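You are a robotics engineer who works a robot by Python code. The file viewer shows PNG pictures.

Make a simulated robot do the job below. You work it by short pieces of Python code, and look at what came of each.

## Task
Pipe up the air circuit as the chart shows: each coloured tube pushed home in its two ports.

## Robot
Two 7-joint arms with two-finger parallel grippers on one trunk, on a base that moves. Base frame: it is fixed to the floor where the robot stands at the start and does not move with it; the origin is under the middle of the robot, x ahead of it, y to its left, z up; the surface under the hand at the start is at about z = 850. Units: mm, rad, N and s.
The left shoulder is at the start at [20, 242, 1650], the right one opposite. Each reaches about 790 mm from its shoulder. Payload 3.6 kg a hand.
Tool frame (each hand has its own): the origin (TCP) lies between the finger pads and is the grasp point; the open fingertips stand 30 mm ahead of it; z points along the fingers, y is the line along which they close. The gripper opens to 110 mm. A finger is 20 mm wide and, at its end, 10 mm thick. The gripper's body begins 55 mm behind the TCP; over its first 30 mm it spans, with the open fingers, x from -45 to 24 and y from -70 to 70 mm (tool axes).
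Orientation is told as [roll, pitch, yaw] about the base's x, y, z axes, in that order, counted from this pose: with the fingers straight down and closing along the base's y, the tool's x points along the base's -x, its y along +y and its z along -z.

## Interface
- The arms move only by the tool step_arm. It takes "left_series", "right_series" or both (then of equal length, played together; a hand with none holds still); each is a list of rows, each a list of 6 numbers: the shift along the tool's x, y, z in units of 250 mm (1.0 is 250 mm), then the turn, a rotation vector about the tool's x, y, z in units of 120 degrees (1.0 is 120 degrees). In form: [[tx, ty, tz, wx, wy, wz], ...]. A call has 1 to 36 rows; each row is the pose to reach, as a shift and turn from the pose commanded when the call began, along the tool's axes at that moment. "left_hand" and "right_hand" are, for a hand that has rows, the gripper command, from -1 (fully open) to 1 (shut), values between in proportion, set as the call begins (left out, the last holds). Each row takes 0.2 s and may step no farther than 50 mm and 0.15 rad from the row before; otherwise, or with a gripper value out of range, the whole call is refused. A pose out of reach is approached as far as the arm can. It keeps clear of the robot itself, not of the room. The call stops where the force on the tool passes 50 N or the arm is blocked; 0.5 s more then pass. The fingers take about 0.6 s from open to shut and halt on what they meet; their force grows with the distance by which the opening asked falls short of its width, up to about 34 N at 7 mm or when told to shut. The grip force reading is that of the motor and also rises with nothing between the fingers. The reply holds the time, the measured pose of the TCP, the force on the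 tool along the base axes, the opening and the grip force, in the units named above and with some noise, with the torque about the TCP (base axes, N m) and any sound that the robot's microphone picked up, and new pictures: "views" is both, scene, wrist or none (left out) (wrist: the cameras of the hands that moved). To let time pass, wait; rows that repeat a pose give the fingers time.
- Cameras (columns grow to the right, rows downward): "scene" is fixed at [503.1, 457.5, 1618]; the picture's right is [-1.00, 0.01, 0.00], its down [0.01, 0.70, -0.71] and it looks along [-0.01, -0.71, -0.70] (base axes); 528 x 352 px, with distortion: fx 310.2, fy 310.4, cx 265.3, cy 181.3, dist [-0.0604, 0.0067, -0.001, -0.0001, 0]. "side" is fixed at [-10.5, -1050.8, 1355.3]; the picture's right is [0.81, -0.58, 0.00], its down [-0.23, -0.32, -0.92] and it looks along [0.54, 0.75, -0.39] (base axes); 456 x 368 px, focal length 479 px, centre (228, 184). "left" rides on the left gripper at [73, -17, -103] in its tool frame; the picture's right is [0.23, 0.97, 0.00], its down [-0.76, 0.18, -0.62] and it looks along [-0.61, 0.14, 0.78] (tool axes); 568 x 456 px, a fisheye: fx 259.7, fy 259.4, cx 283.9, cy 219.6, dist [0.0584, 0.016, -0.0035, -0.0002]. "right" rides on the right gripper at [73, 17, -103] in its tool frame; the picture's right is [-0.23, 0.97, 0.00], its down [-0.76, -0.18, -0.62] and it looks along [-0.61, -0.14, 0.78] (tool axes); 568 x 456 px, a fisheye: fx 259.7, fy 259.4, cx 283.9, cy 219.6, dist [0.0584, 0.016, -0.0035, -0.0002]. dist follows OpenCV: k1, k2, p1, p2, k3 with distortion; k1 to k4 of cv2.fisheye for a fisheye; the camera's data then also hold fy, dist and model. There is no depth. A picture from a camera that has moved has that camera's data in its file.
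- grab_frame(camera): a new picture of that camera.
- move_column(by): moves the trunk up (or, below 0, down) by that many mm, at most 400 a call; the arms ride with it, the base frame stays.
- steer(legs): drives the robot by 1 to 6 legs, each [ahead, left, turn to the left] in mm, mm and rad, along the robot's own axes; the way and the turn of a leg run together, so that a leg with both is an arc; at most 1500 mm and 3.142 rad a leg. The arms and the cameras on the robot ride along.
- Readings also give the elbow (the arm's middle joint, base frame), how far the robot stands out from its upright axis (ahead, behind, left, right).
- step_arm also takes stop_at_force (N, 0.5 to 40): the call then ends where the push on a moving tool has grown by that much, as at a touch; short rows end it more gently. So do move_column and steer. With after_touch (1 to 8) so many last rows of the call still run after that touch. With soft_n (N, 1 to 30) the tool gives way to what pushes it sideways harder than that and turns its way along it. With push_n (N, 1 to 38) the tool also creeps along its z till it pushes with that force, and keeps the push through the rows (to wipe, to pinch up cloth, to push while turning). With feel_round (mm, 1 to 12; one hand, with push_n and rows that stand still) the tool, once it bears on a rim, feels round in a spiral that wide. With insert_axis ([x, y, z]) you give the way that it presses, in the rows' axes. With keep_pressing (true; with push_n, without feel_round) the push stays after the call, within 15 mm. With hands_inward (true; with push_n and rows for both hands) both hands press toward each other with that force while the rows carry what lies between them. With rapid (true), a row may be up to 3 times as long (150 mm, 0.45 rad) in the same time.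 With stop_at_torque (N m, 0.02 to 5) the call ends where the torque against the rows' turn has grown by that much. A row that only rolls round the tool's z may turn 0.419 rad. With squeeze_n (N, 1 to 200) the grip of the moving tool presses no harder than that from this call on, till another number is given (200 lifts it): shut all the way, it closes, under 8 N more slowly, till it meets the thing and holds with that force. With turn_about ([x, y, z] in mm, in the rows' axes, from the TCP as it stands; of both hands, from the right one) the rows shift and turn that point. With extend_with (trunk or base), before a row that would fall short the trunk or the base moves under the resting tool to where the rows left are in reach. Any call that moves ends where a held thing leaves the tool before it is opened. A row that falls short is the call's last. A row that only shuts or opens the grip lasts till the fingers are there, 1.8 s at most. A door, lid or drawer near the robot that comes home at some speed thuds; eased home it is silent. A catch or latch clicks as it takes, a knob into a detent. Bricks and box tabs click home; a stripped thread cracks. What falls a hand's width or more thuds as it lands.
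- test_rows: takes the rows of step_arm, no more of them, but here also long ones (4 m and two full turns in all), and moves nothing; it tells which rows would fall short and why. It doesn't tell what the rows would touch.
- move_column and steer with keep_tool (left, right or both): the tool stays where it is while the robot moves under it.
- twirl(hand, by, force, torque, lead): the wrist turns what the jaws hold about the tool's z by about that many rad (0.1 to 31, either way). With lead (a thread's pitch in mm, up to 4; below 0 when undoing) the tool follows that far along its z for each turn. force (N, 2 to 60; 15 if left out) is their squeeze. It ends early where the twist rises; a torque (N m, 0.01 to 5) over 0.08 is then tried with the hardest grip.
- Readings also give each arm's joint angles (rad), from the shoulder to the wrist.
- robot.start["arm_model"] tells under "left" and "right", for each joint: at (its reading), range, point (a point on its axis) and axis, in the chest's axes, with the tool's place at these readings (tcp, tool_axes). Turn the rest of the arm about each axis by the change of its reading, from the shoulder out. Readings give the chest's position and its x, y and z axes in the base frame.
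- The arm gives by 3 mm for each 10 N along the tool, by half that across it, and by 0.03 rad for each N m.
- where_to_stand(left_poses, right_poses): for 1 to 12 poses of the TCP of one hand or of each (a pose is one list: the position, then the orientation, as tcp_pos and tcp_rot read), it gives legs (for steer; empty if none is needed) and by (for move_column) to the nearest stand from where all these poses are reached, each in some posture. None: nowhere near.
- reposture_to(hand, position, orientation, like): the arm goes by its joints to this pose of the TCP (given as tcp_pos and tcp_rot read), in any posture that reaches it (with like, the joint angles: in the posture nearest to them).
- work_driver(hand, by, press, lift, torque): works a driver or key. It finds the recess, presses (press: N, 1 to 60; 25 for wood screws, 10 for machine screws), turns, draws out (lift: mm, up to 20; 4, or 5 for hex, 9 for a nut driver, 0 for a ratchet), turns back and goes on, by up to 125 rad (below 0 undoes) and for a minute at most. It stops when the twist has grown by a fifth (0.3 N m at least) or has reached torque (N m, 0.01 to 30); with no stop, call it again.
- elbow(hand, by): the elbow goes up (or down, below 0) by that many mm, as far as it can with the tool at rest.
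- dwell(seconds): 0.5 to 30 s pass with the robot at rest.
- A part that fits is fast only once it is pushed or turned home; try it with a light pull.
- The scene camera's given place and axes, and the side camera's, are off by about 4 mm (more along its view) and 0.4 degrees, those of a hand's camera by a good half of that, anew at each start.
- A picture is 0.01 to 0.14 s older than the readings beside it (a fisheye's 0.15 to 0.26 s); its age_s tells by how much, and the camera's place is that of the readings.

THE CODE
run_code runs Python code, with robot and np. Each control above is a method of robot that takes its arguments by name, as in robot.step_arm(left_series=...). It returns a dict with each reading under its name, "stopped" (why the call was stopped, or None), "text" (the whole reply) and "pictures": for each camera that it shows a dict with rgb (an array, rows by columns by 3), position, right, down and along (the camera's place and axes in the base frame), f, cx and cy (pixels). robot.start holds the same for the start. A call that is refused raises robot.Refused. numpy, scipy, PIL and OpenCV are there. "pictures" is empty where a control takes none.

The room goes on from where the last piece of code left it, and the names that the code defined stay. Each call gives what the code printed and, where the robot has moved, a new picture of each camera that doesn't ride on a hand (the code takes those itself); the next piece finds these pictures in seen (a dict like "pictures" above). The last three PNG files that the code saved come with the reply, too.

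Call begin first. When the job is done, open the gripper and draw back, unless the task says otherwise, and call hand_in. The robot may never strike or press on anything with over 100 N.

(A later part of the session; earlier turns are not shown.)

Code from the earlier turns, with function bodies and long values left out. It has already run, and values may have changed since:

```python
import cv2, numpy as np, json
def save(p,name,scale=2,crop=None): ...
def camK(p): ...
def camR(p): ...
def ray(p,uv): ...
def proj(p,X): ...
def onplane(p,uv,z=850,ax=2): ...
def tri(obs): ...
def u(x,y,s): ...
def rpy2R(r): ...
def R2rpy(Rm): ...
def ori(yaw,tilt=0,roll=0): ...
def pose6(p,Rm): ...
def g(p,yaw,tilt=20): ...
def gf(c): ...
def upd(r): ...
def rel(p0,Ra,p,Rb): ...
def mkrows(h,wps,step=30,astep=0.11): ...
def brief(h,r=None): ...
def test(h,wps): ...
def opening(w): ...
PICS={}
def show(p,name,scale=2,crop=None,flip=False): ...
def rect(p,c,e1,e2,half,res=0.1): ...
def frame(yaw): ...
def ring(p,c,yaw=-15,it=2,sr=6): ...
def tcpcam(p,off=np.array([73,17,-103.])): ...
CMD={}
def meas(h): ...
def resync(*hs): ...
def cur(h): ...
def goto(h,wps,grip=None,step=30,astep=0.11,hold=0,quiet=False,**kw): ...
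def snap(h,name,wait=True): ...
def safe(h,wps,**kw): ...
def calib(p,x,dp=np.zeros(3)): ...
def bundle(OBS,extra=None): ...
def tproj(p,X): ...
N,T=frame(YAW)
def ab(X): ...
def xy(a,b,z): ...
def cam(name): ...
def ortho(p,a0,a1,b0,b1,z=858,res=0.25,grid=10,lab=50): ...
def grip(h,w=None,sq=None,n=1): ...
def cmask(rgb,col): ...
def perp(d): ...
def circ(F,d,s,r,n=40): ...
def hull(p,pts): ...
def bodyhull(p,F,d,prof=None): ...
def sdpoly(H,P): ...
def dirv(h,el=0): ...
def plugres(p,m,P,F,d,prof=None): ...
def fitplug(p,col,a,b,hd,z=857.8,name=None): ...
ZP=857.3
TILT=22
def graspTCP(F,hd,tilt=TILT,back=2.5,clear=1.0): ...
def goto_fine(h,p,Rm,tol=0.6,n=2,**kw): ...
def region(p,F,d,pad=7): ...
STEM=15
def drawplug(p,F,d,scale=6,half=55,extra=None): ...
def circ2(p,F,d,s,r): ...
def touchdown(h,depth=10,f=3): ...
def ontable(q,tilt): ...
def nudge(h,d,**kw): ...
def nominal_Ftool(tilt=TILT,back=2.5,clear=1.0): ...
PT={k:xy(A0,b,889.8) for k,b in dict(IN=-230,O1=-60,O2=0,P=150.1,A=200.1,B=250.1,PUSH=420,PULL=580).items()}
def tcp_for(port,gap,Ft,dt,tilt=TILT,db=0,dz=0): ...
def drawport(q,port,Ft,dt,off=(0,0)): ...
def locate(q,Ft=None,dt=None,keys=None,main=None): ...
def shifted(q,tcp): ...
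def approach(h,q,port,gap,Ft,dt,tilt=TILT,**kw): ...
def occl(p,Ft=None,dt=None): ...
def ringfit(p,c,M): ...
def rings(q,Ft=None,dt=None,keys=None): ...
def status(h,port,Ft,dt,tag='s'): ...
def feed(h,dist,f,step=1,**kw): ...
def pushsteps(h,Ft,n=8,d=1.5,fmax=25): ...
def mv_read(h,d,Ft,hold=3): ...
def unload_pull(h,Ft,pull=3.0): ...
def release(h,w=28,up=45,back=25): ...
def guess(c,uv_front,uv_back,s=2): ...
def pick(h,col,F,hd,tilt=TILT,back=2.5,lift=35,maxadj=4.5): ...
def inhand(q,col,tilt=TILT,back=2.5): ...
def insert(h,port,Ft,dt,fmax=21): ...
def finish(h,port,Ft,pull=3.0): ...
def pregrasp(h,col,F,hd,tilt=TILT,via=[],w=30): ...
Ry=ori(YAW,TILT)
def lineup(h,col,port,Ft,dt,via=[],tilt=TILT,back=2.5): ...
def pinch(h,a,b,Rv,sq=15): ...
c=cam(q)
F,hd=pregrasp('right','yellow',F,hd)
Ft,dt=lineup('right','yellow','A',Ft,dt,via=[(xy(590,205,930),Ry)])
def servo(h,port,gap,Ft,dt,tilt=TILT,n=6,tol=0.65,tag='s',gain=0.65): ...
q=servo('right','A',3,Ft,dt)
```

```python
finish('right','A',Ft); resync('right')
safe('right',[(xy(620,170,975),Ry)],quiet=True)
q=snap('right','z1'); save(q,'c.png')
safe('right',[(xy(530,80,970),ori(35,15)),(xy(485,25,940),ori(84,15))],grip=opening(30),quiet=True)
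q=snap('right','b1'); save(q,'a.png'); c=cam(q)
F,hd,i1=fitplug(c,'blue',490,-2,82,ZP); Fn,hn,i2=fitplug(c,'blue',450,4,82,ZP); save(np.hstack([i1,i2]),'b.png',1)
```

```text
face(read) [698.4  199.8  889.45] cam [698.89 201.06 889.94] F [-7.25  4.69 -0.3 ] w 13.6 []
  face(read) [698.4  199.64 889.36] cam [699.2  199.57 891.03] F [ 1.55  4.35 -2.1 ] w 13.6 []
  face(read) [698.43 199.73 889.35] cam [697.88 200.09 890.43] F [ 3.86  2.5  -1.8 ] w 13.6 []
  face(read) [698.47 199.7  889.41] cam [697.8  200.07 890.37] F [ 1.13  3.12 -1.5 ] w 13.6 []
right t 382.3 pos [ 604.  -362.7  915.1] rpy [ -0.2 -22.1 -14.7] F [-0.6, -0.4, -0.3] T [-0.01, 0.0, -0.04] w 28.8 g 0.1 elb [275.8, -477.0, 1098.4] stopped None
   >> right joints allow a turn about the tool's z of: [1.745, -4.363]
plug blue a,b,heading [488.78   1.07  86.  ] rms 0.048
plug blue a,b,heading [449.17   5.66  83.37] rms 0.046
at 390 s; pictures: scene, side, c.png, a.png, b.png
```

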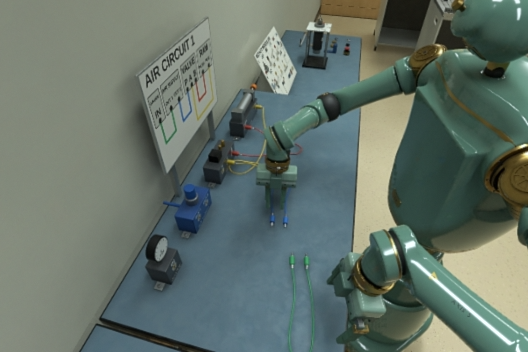

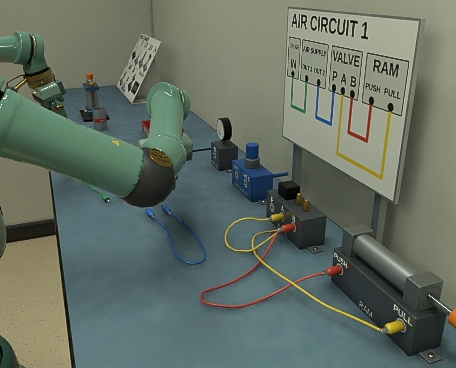

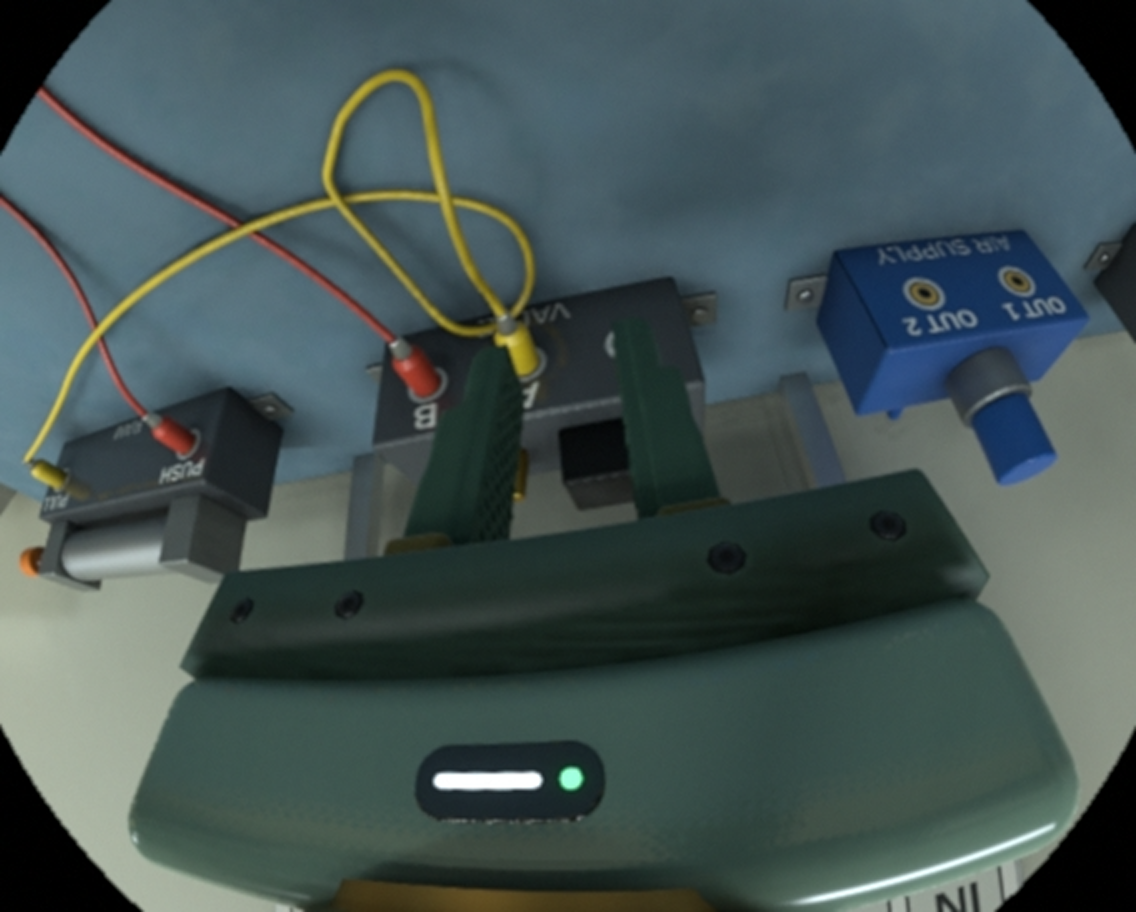

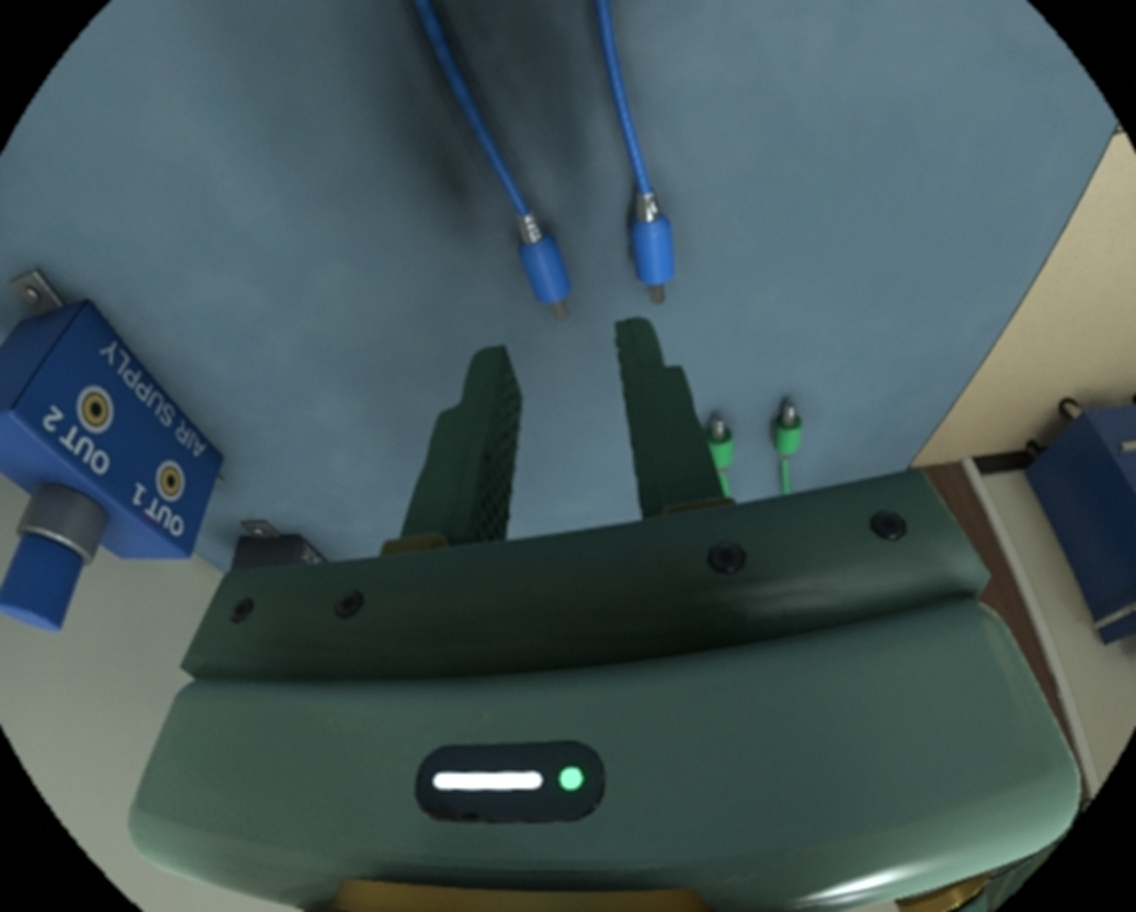

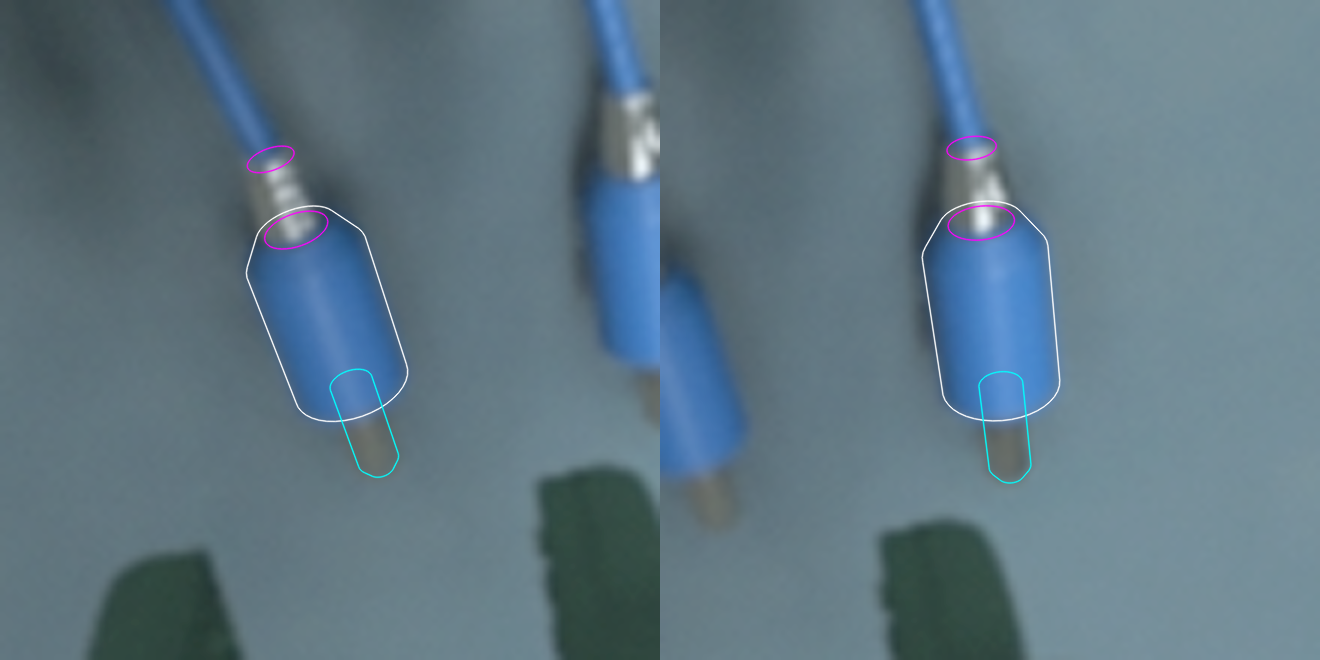

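```python
brief('right')
F,hd=pregrasp('right','blue',F,hd,w=28); brief('right')
Ft,dt=pick('right','blue',F,hd)
Ft,dt=inhand(PICS['held'],'blue')
```

```text
right t 390.0 pos [ 463.3 -146.3  942.6] rpy [ -0.1 -15.   83.9] F [0.3, 0.2, 0.4] T [-0.01, 0.03, -0.02] w 30.2 g 0.0 elb [288.3, -422.2, 1079.3] stopped None
plug blue a,b,heading [488.51   1.63  86.05] rms 0.067
right t 391.6 pos [ 471.6 -147.6  910.2] rpy [ -0.6 -21.9  85.9] F [0.3, -0.1, -0.5] T [0.01, -0.01, 0.01] w 27.8 g 0.1 elb [269.1, -430.4, 1052.8] stopped None
right t 395.1 pos [ 471.  -146.6  881.8] rpy [  0.1 -21.9  86.3] F [-1.4, -0.2, 1.6] T [-0.01, 0.01, 0.0] w 27.4 g 0.1 elb [261.1, -422.0, 1042.6] stopped stopped in row 8 (right hand): the force on the tool changed by as much as was asked; the commanded pose now lies on the row's line, as far along as the tool got
   >> right joints allow a turn about the tool's z of: [3.142, -2.793]
   >> stopped in row 8 (right hand): the force on the tool changed by as much as was asked; the commanded pose now lies on the row's line, as far along as the tool got
   resync [ 468.93 -146.78  881.43]
touch at [490.94  22.98 881.43] [-0.7, -0.7, 0.6]
z corr -0.47
plug blue a,b,heading [487.19   2.31  85.6 ] rms 0.107
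adjust [0.37 1.97 1.3 ] yaw diff -0.7
   err [2.95 0.27 0.58] [-0.05  0.06 -0.15]
right t 396.8 pos [ 470.1 -148.   883.4] rpy [  0.1 -21.9  86.1] F [-0.6, -0.3, 0.6] T [0.01, 0.02, -0.04] w 13.3 g 33.4 elb [263.6, -423.5, 1045.9] stopped None
   >> right joints allow a turn about the tool's z of: [3.142, -2.793]
in-hand shift -0.5 rms 0.123 218
at 399 s; pictures: scene, side, b.png, a.png
```

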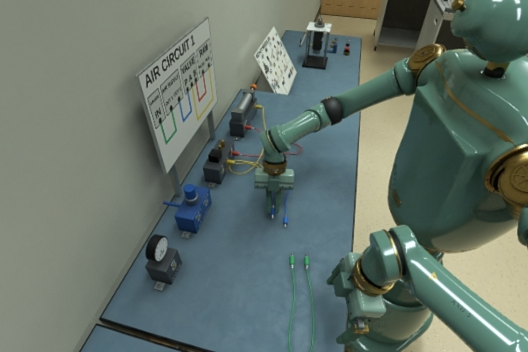

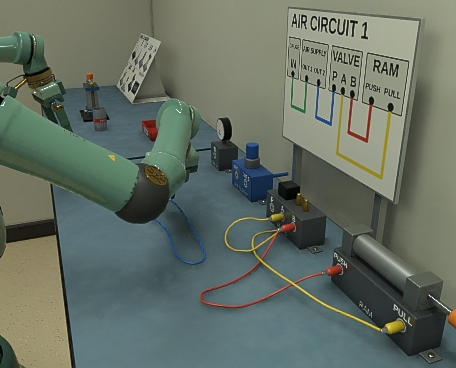

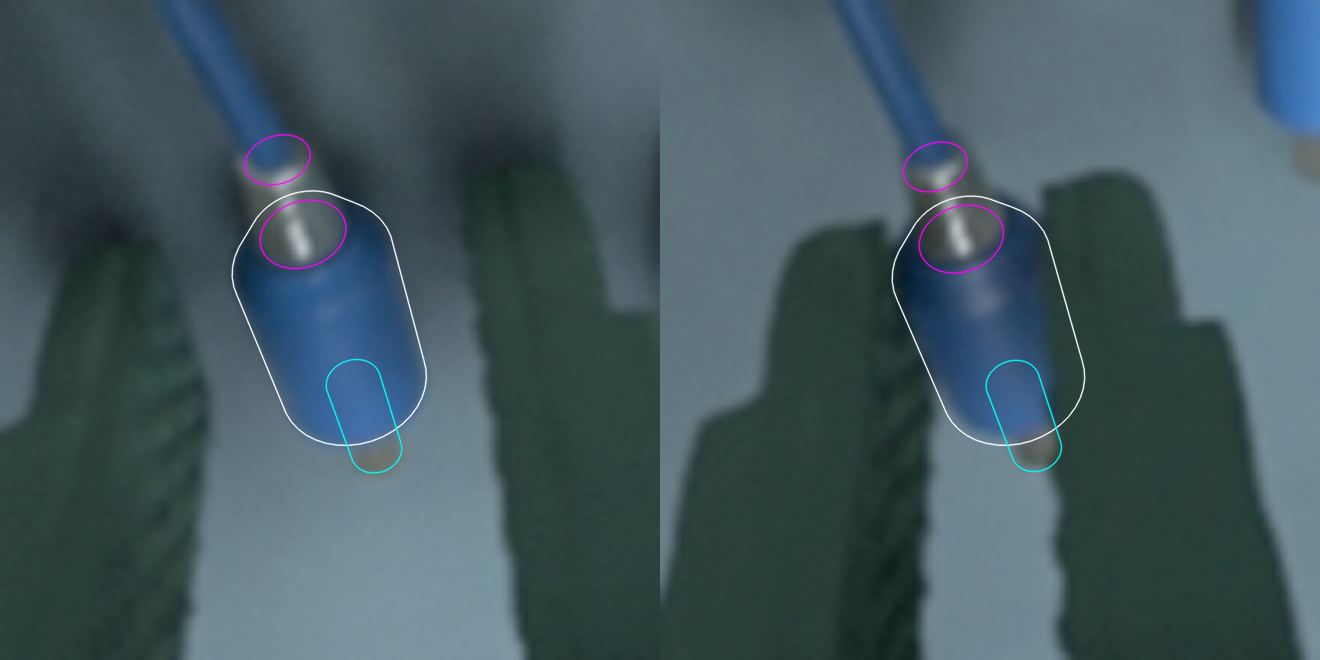

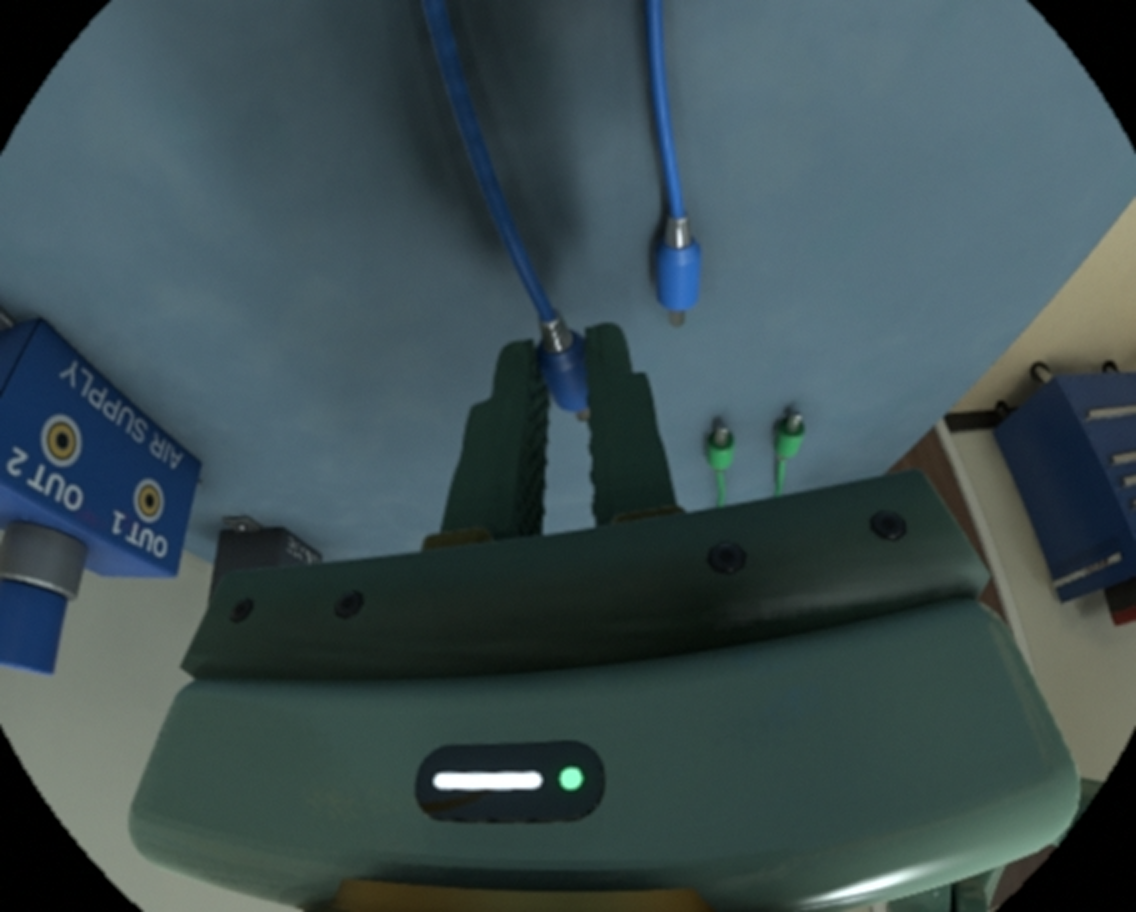

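```python
safe('right',[(xy(550,45,930),ori(35,TILT)),(xy(600,95,925),Ry)],step=12,quiet=True)
Ft,dt=lineup('right','blue','P',Ft,dt)
```

```text
err [ 2.67 -1.49 -1.2 ] [0.43 0.18 0.01]
in-hand shift -0.4 rms 0.202 214
  rings O1 [1.25 0.89] u0.04 v1.00 | O2 [1.07 0.79] u0.03 v1.00 | P [0.41 0.51] u0.03 v0.53
  correction a,b,z [-0.67 -0.52 -0.19] cost 1.6
  tip now [678.6  144.48 888.12] axis [ 1.  0. -0.]
  rings O1 [0.73 0.65] u0.05 v1.00 | O2 [0.61 0.52] u0.03 v1.00 | P [0.17 0.32] u0.03 v0.28
  correction a,b,z [-0.31 -0.19 -0.18] cost 0.6
tip [694.66 149.64 890.04] error [ 1.04  0.46 -0.24] axis [ 1.  0. -0.]
right t 406.3 pos [ 597.6 -312.2  916.2] rpy [ -0.2 -21.8 -14.7] F [-0.3, -0.4, -0.1] T [0.01, 0.02, -0.04] w 13.3 g 34.6 elb [282.3, -442.1, 1075.1] stopped None
at 406 s; pictures: scene, side, b.png, a.png
```

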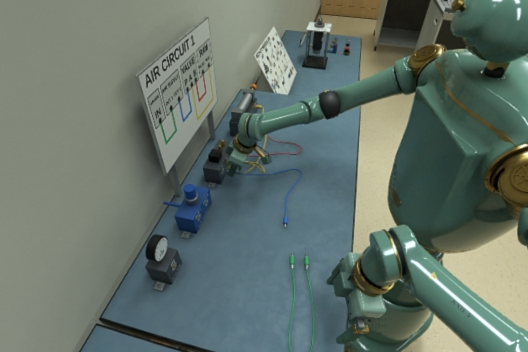

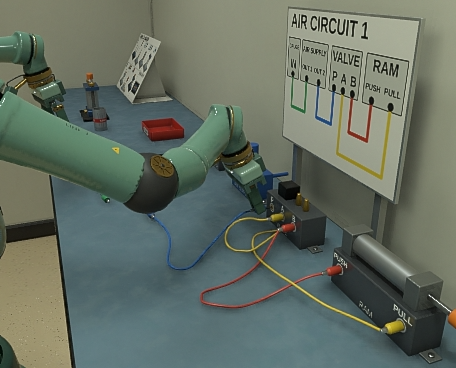

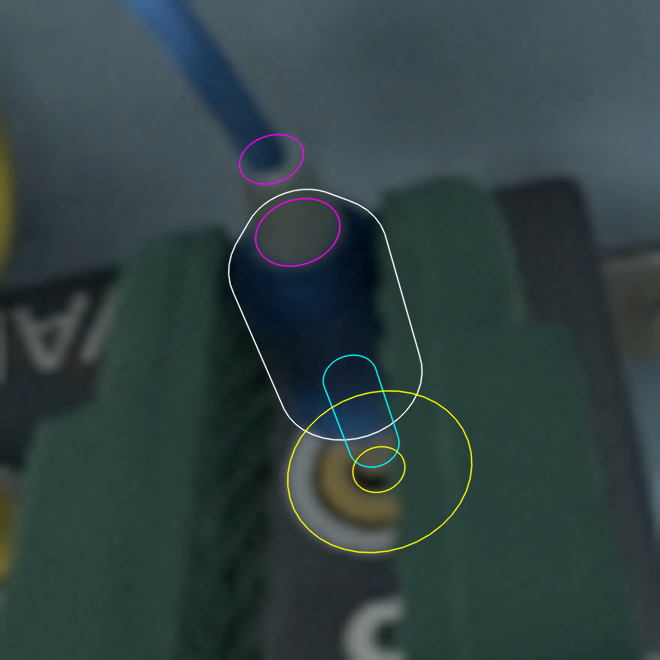

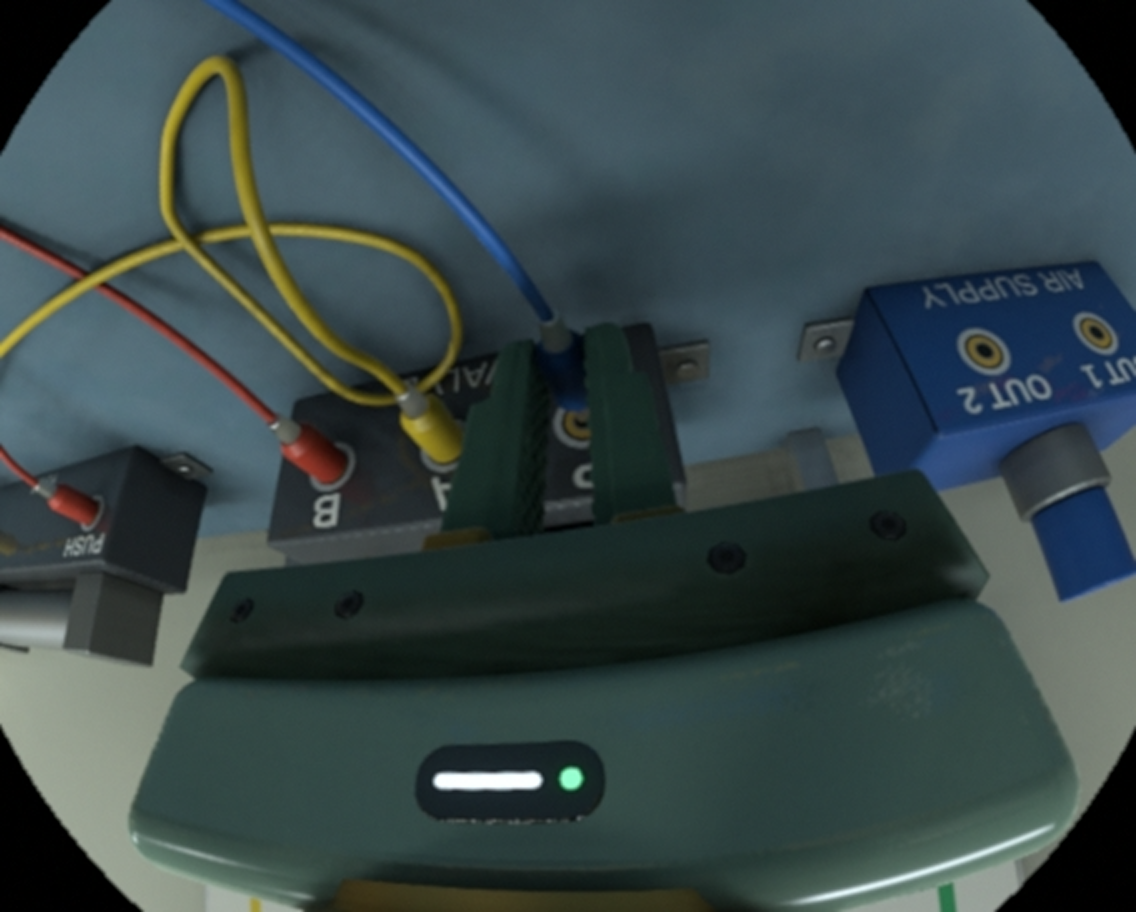

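```python
insert('right','P',Ft,dt)
```

```text
right t 410.1 pos [ 608.4 -315.7  915.9] rpy [ -0.3 -22.2 -14.8] F [-1.7, -2.2, 0.7] T [-0.06, -0.01, -0.09] w 13.3 g 33.8 elb [286.8, -435.4, 1081.4] stopped stopped in row 16 (right hand): the force on the tool changed by as much as was asked; the commanded pose now lies on the row's line, as far along as the tool got
   >> right joints allow a turn about the tool's z of: [2.443, -4.363]
   >> stopped in row 16 (right hand): the force on the tool changed by as much as was asked; the commanded pose now lies on the row's line, as far along as the tool got
   resync [ 608.91 -314.49  915.35]
  rings O2 [ 1.21 -0.2 ] u0.04 v1.00
  correction a,b,z [-0.74 -0.44  0.73] cost 0.2
front face [691.33 149.94 889.27] gap to port face 7.4 force abz [-3.93  4.34  0.  ] T [-0.12, 0.1, -0.13] w 13.3 reading [691.25 151.15 890.85]
0 face(read) [691.35 151.14 890.93] cam [691.05 150.64 890.28] F [-6.59  4.42  0.  ] T [-0.07, 0.17, -0.12] w 13.3 []
1 face(read) [692.09 150.38 890.13] cam [691.8  149.58 890.88] F [-9.97  2.2   1.2 ] T [-0.02, 0.22, -0.1] w 13.3 []
2 face(read) [694.1  149.99 891.18] cam [692.58 150.5  889.42] F [-11.69   4.31   1.3 ] T [-0.05, 0.26, -0.15] w 13.3 []
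3 face(read) [695.4  149.66 889.83] cam [695.06 149.79 890.68] F [-9.89  4.46  1.3 ] T [-0.03, 0.23, -0.16] w 13.3 []
4 face(read) [697.64 150.31 889.63] cam [695.54 150.81 889.38] F [-9.49  3.63  1.3 ] T [-0.08, 0.25, -0.09] w 13.3 ['heard: snap']
5 face(read) [696.47 149.92 889.56] cam [696.99 150.82 889.74] F [-11.42   2.58   0.3 ] T [-0.02, 0.23, -0.08] w 13.3 []
6 face(read) [696.49 149.94 889.59] cam [695.95 149.92 890.16] F [-15.91   4.38   1.8 ] T [0.01, 0.31, -0.1] w 13.3 []
7 face(read) [696.57 149.87 889.57] cam [697.39 151.03 890.53] F [-18.68   2.11   1.5 ] T [0.01, 0.42, -0.1] w 13.3 []
8 face(read) [696.56 149.93 889.58] cam [696.53 150.51 891.15] F [-24.42   4.65   0.8 ] T [0.02, 0.48, -0.15] w 13.3 []
  rings O2 [-0.34  1.11] u0.05 v1.00
  correction a,b,z [-0.16  0.48 -0.9 ] cost 0.8
front face [696.46 150.97 890.35] gap to port face 2.2 force abz [-23.62   4.54   1.5 ] T [0.01, 0.46, -0.14] w 13.3 reading [696.56 149.93 889.58]
at 421 s; pictures: scene, side, b.png
```

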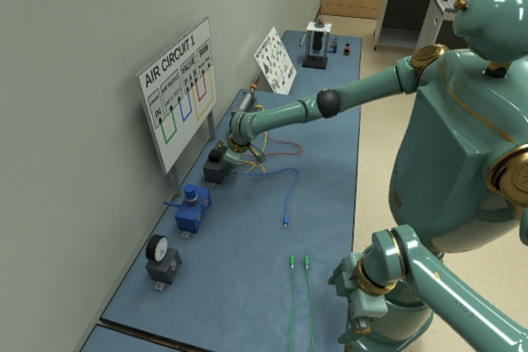

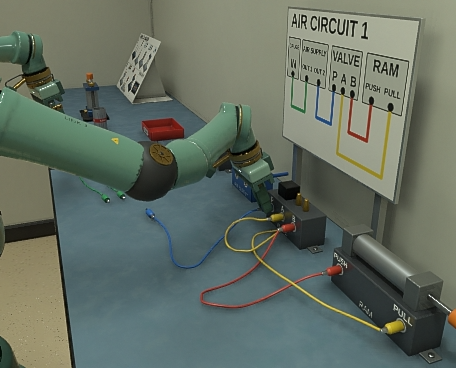

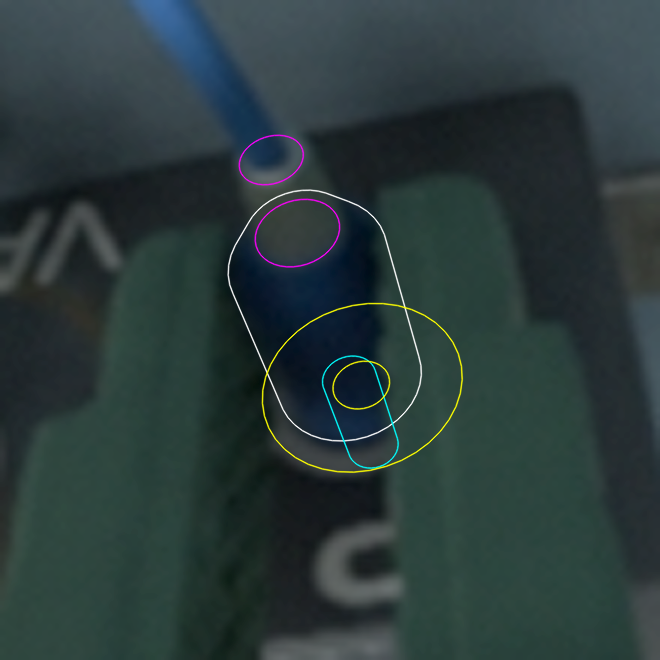

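```python
finish('right','P',Ft); resync('right')
X,e=tri([(cam('z1'),u(1028,467,2)),(cam('k4'),u(757,440,2)),(cam('y9'),u(853,313,2)),(cam('k5'),u(650,256,2))]); print('knob top',ab(X),e)
X,e=tri([(cam('k4'),u(1050,357,2)),(cam('k5'),u(907,197,2)),(cam('v2'),u(1086,446,2))]); print('dial face centre',ab(X),e)
safe('right',[(xy(620,130,975),Ry),(xy(520,60,970),ori(35,15)),(xy(450,28,940),ori(84,15))],grip=opening(30),quiet=True)
q=snap('right','b2'); save(q,'a.png'); c=cam(q)
F,hd,i1=fitplug(c,'blue',449,6,83,ZP,'b.png')
```

```text
face(read) [696.49 149.92 889.52] cam [696.51 150.8  888.93] F [-9.08  3.62 -0.9 ] w 13.3 []
  face(read) [696.55 149.91 889.52] cam [697.7  150.47 889.72] F [-1.69  1.06 -0.6 ] w 13.3 []
  face(read) [696.49 150.04 889.4 ] cam [696.48 150.42 889.71] F [ 5.35 -0.47  0.2 ] w 13.3 []
  face(read) [696.48 150.02 889.44] cam [697.26 150.58 889.67] F [-1.42  0.89 -1.2 ] w 13.3 []
right t 426.2 pos [ 614.  -315.6  914.8] rpy [ -0.3 -22.  -14.8] F [0.0, -0.3, 0.0] T [-0.02, 0.01, 0.06] w 28.3 g 0.0 elb [291.7, -432.0, 1084.4] stopped None
   >> right joints allow a turn about the tool's z of: [2.443, -4.363]
knob top [725.73 -28.69 979.87] [array([-0.7,  0.7]), array([ 1.2, -0.2]), array([-1.4,  0.8]), array([ 0.6, -0.5])]
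dial face centre [ 717.68 -229.61  964.54] [array([ 0.1, -0.7]), array([-0. ,  0.2]), array([-0.2,  0.2])]
plug blue a,b,heading [448.94   5.5   83.18] rms 0.051
at 433 s; pictures: scene, side, a.png, b.png
```

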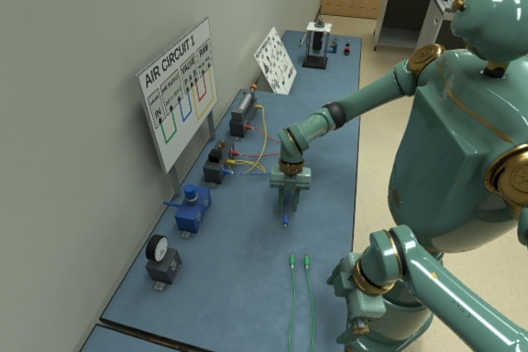

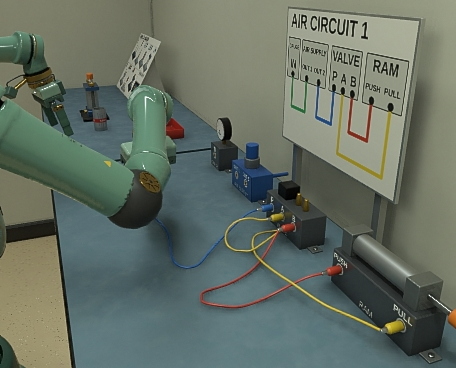

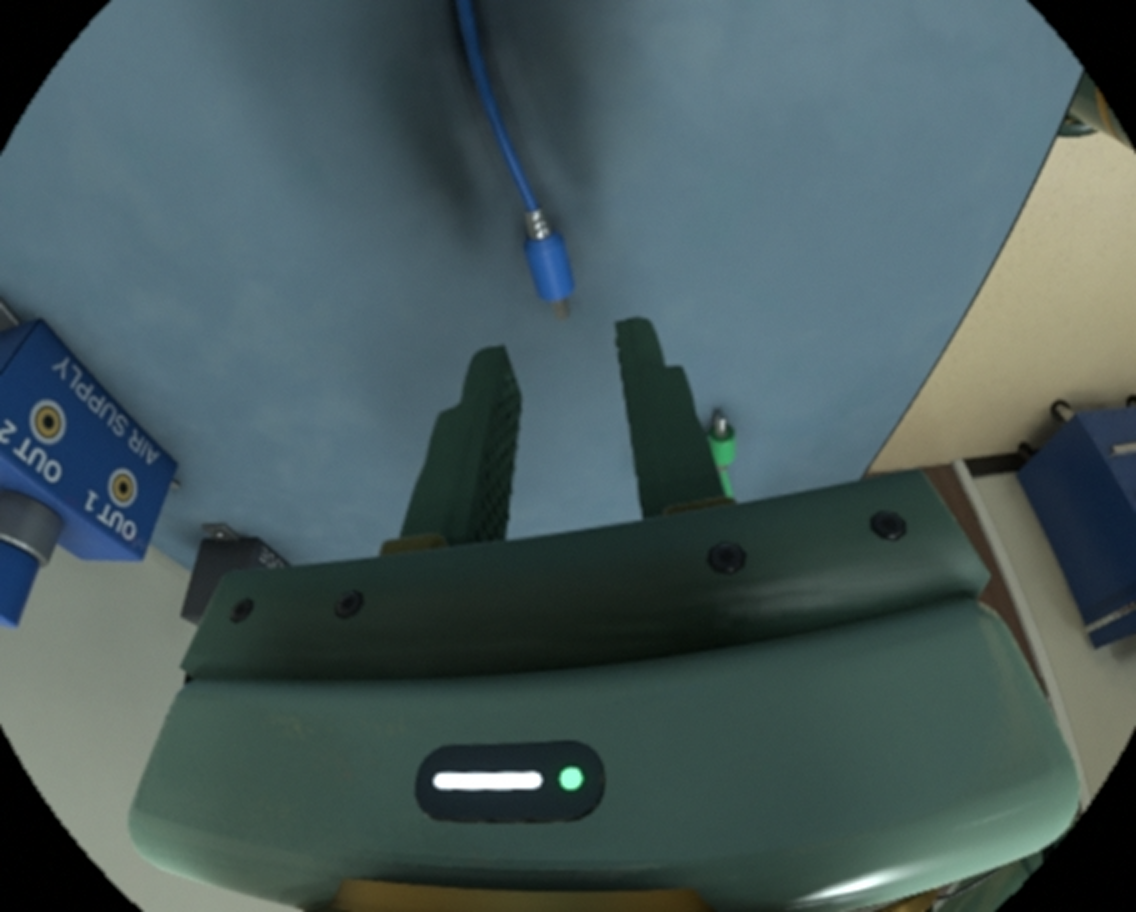

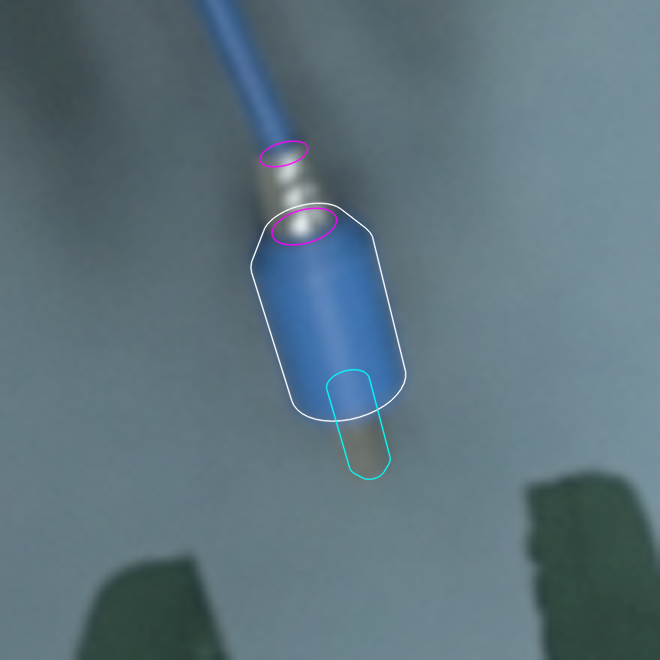

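```python
F,hd=pregrasp('right','blue',F,hd,w=30)
Ft,dt=pick('right','blue',F,hd)
Ft,dt=inhand(PICS['held'],'blue')
safe('right',[(xy(520,15,930),ori(40,TILT)),(xy(590,0,925),Ry)],step=12,quiet=True)
Ft,dt=lineup('right','blue','O2',Ft,dt)
```

```text
plug blue a,b,heading [450.33   6.12  82.8 ] rms 0.08
right t 438.2 pos [ 427.8 -142.4  882.1] rpy [ -0.1 -22.1  83. ] F [-1.1, -1.0, 1.7] T [-0.04, 0.06, 0.0] w 30.1 g 0.3 elb [226.8, -422.7, 1011.8] stopped stopped in row 9 (right hand): the force on the tool changed by as much as was asked; the commanded pose now lies on the row's line, as far along as the tool got
   >> right joints allow a turn about the tool's z of: [3.142, -2.967]
   >> stopped in row 9 (right hand): the force on the tool changed by as much as was asked; the commanded pose now lies on the row's line, as far along as the tool got
   resync [ 428.5  -141.56  881.27]
touch at [450.19  28.21 881.24] [0.1, -0.2, 1.3]
z corr -0.28
plug blue a,b,heading [449.65   6.2   82.47] rms 0.164
adjust [2.33 0.82 1.3 ] yaw diff -0.5
right t 439.9 pos [ 432.  -143.   881.3] rpy [ -0.1 -22.1  83. ] F [0.0, -0.1, -0.7] T [0.03, 0.0, -0.01] w 13.5 g 34.2 elb [227.7, -426.8, 1010.1] stopped None
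   >> right joints allow a turn about the tool's z of: [3.142, -2.967]
in-hand shift 0.1 rms 0.069 222
in-hand shift 4.0 rms 0.429 226
  rings IN [-1.52  0.08] u0.05 v1.00 | O1 [-0.35  0.06] u0.03 v1.00 | O2 [-0.09  0.04] u0.02 v0.48
  correction a,b,z [ 0.84  0.12 -0.49] cost 1.5
  tip now [681.31  -4.46 890.77] axis [1. 0. 0.]
  rings O1 [-0.15  0.72] u0.04 v1.00 | O2 [0.44 0.75] u0.02 v0.27
  correction a,b,z [ 1.27 -0.28 -1.46] cost 0.4
tip [693.94   0.18 890.13] error [ 1.76 -0.18 -0.33] axis [1. 0. 0.]
  rings O1 [ 0.52 -0.48] u0.03 v1.00 | O2 [ 0.41 -0.49] u0.02 v0.29
  correction a,b,z [-0.26 -0.42  0.63] cost 0.3
tip [695.64  -0.57 889.89] error [ 0.06  0.57 -0.09] axis [1. 0. 0.]
right t 450.5 pos [ 632.7 -164.6  913.6] rpy [  0.1 -22.  -14.8] F [0.0, -0.4, -0.5] T [0.03, 0.01, -0.01] w 13.5 g 34.2 elb [306.3, -270.3, 1144.0] stopped None
at 451 s; pictures: scene, side, b.png, a.png
```

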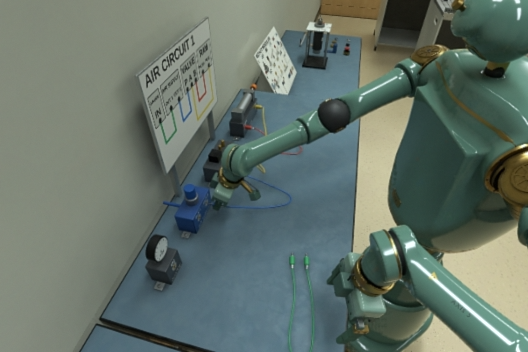

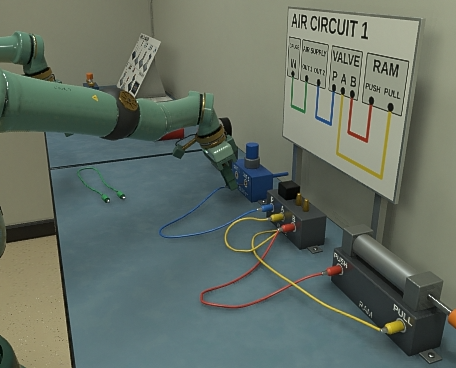

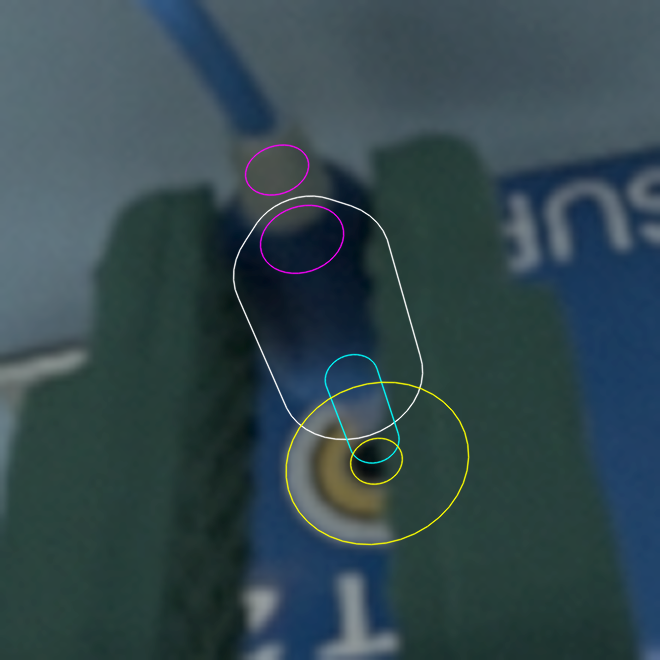

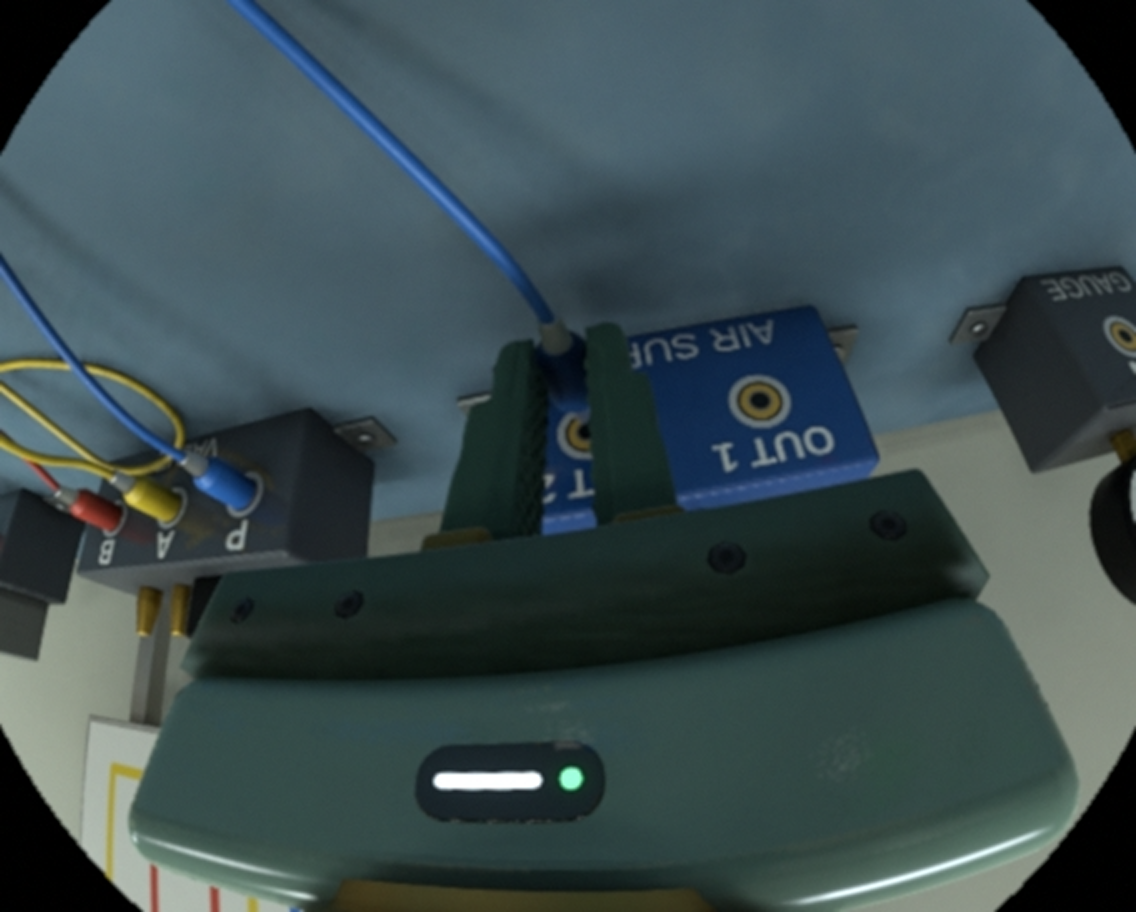

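```python
Ft,dt=inhand(PICS['held'],'blue')
p0,R_=cur('right'); print(test('right',[(p0+N*35,R_)]))
nudge('right',-N*35,step=8,quiet=True)
r=upd(robot.steer(legs=[[32,122,0]],keep_tool='right')); brief('right'); brief('left'); print(r['robot x, y, heading'])
resync()
print(test('right',[(tcp_for('O2',-30,Ft,dt))]))
def lineup2(h,port,Ft,dt,via=[],tilt=TILT):
    db=-6 if h=='right' else 6
    safe(h,via+[tcp_for(port,22,Ft,dt,tilt,db=db)],step=12,quiet=True)
    q=snap(h,'s0'); approach(h,q,port,4,Ft,dt,tilt)
    q=servo(h,port,3,Ft,dt,tilt)
    save(drawport(q,port,Ft,dt),'b.png',1); save(q,'a.png'); brief(h)
lineup2('right','O2',Ft,dt)
```

```text
in-hand shift 0.1 rms 0.069 222
right hand would fall short: row 1 (row 1: the arm is stretched; short by 32.0 mm and 0.0 rad; the last pose is in reach with the trunk moved by -200.0 mm; with extend_with the robot looks for a place from which the rows are in reach)
right t 455.1 pos [ 599.1 -155.9  914.5] rpy [  0.1 -22.  -14.8] F [0.0, 0.2, -0.1] T [-0.04, 0.02, -0.03] w 13.5 g 33.8 elb [289.4, -291.3, 1039.8] stopped None
left t 455.1 pos [ 378.8  327.4 1022.8] rpy [  0.1 -15.    0.2] F [0.1, 0.4, 1.2] T [-0.05, -0.02, 0.02] w 109.8 g 0.1 elb [131.8, 538.5, 1197.0] stopped None
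[0.5, -5.8, 0.008]
every row is in reach
  rings IN [0.44 0.81] u0.04 v1.00 | O1 [0.88 0.94] u0.02 v1.00 | O2 [0.97 0.99] u0.04 v0.54
  correction a,b,z [ 0.4  -0.9  -1.11] cost 1.3
  tip now [674.74  -6.15 889.19] axis [1. 0. 0.]
  rings O1 [ 0.23 -0.32] u0.03 v1.00 | O2 [ 0.03 -0.24] u0.02 v0.28
  correction a,b,z [-0.36 -0.06  0.45] cost 0.8
tip [695.23  -1.16 890.86] error [ 0.47  1.16 -1.06] axis [1. 0. 0.]
  rings O1 [0.99 0.27] u0.03 v1.00 | O2 [0.52 0.34] u0.02 v0.27
  correction a,b,z [-0.98 -0.64  0.29] cost 0.4
tip [695.64  -0.57 889.89] error [ 0.06  0.57 -0.09] axis [1. 0. 0.]
right t 459.8 pos [ 635.9 -166.2  914.7] rpy [  0.1 -22.  -14.8] F [0.1, -1.3, 0.2] T [-0.03, 0.0, -0.01] w 13.5 g 33.5 elb [311.0, -278.9, 1063.6] stopped None
at 460 s; pictures: scene, side, b.png, a.png
```

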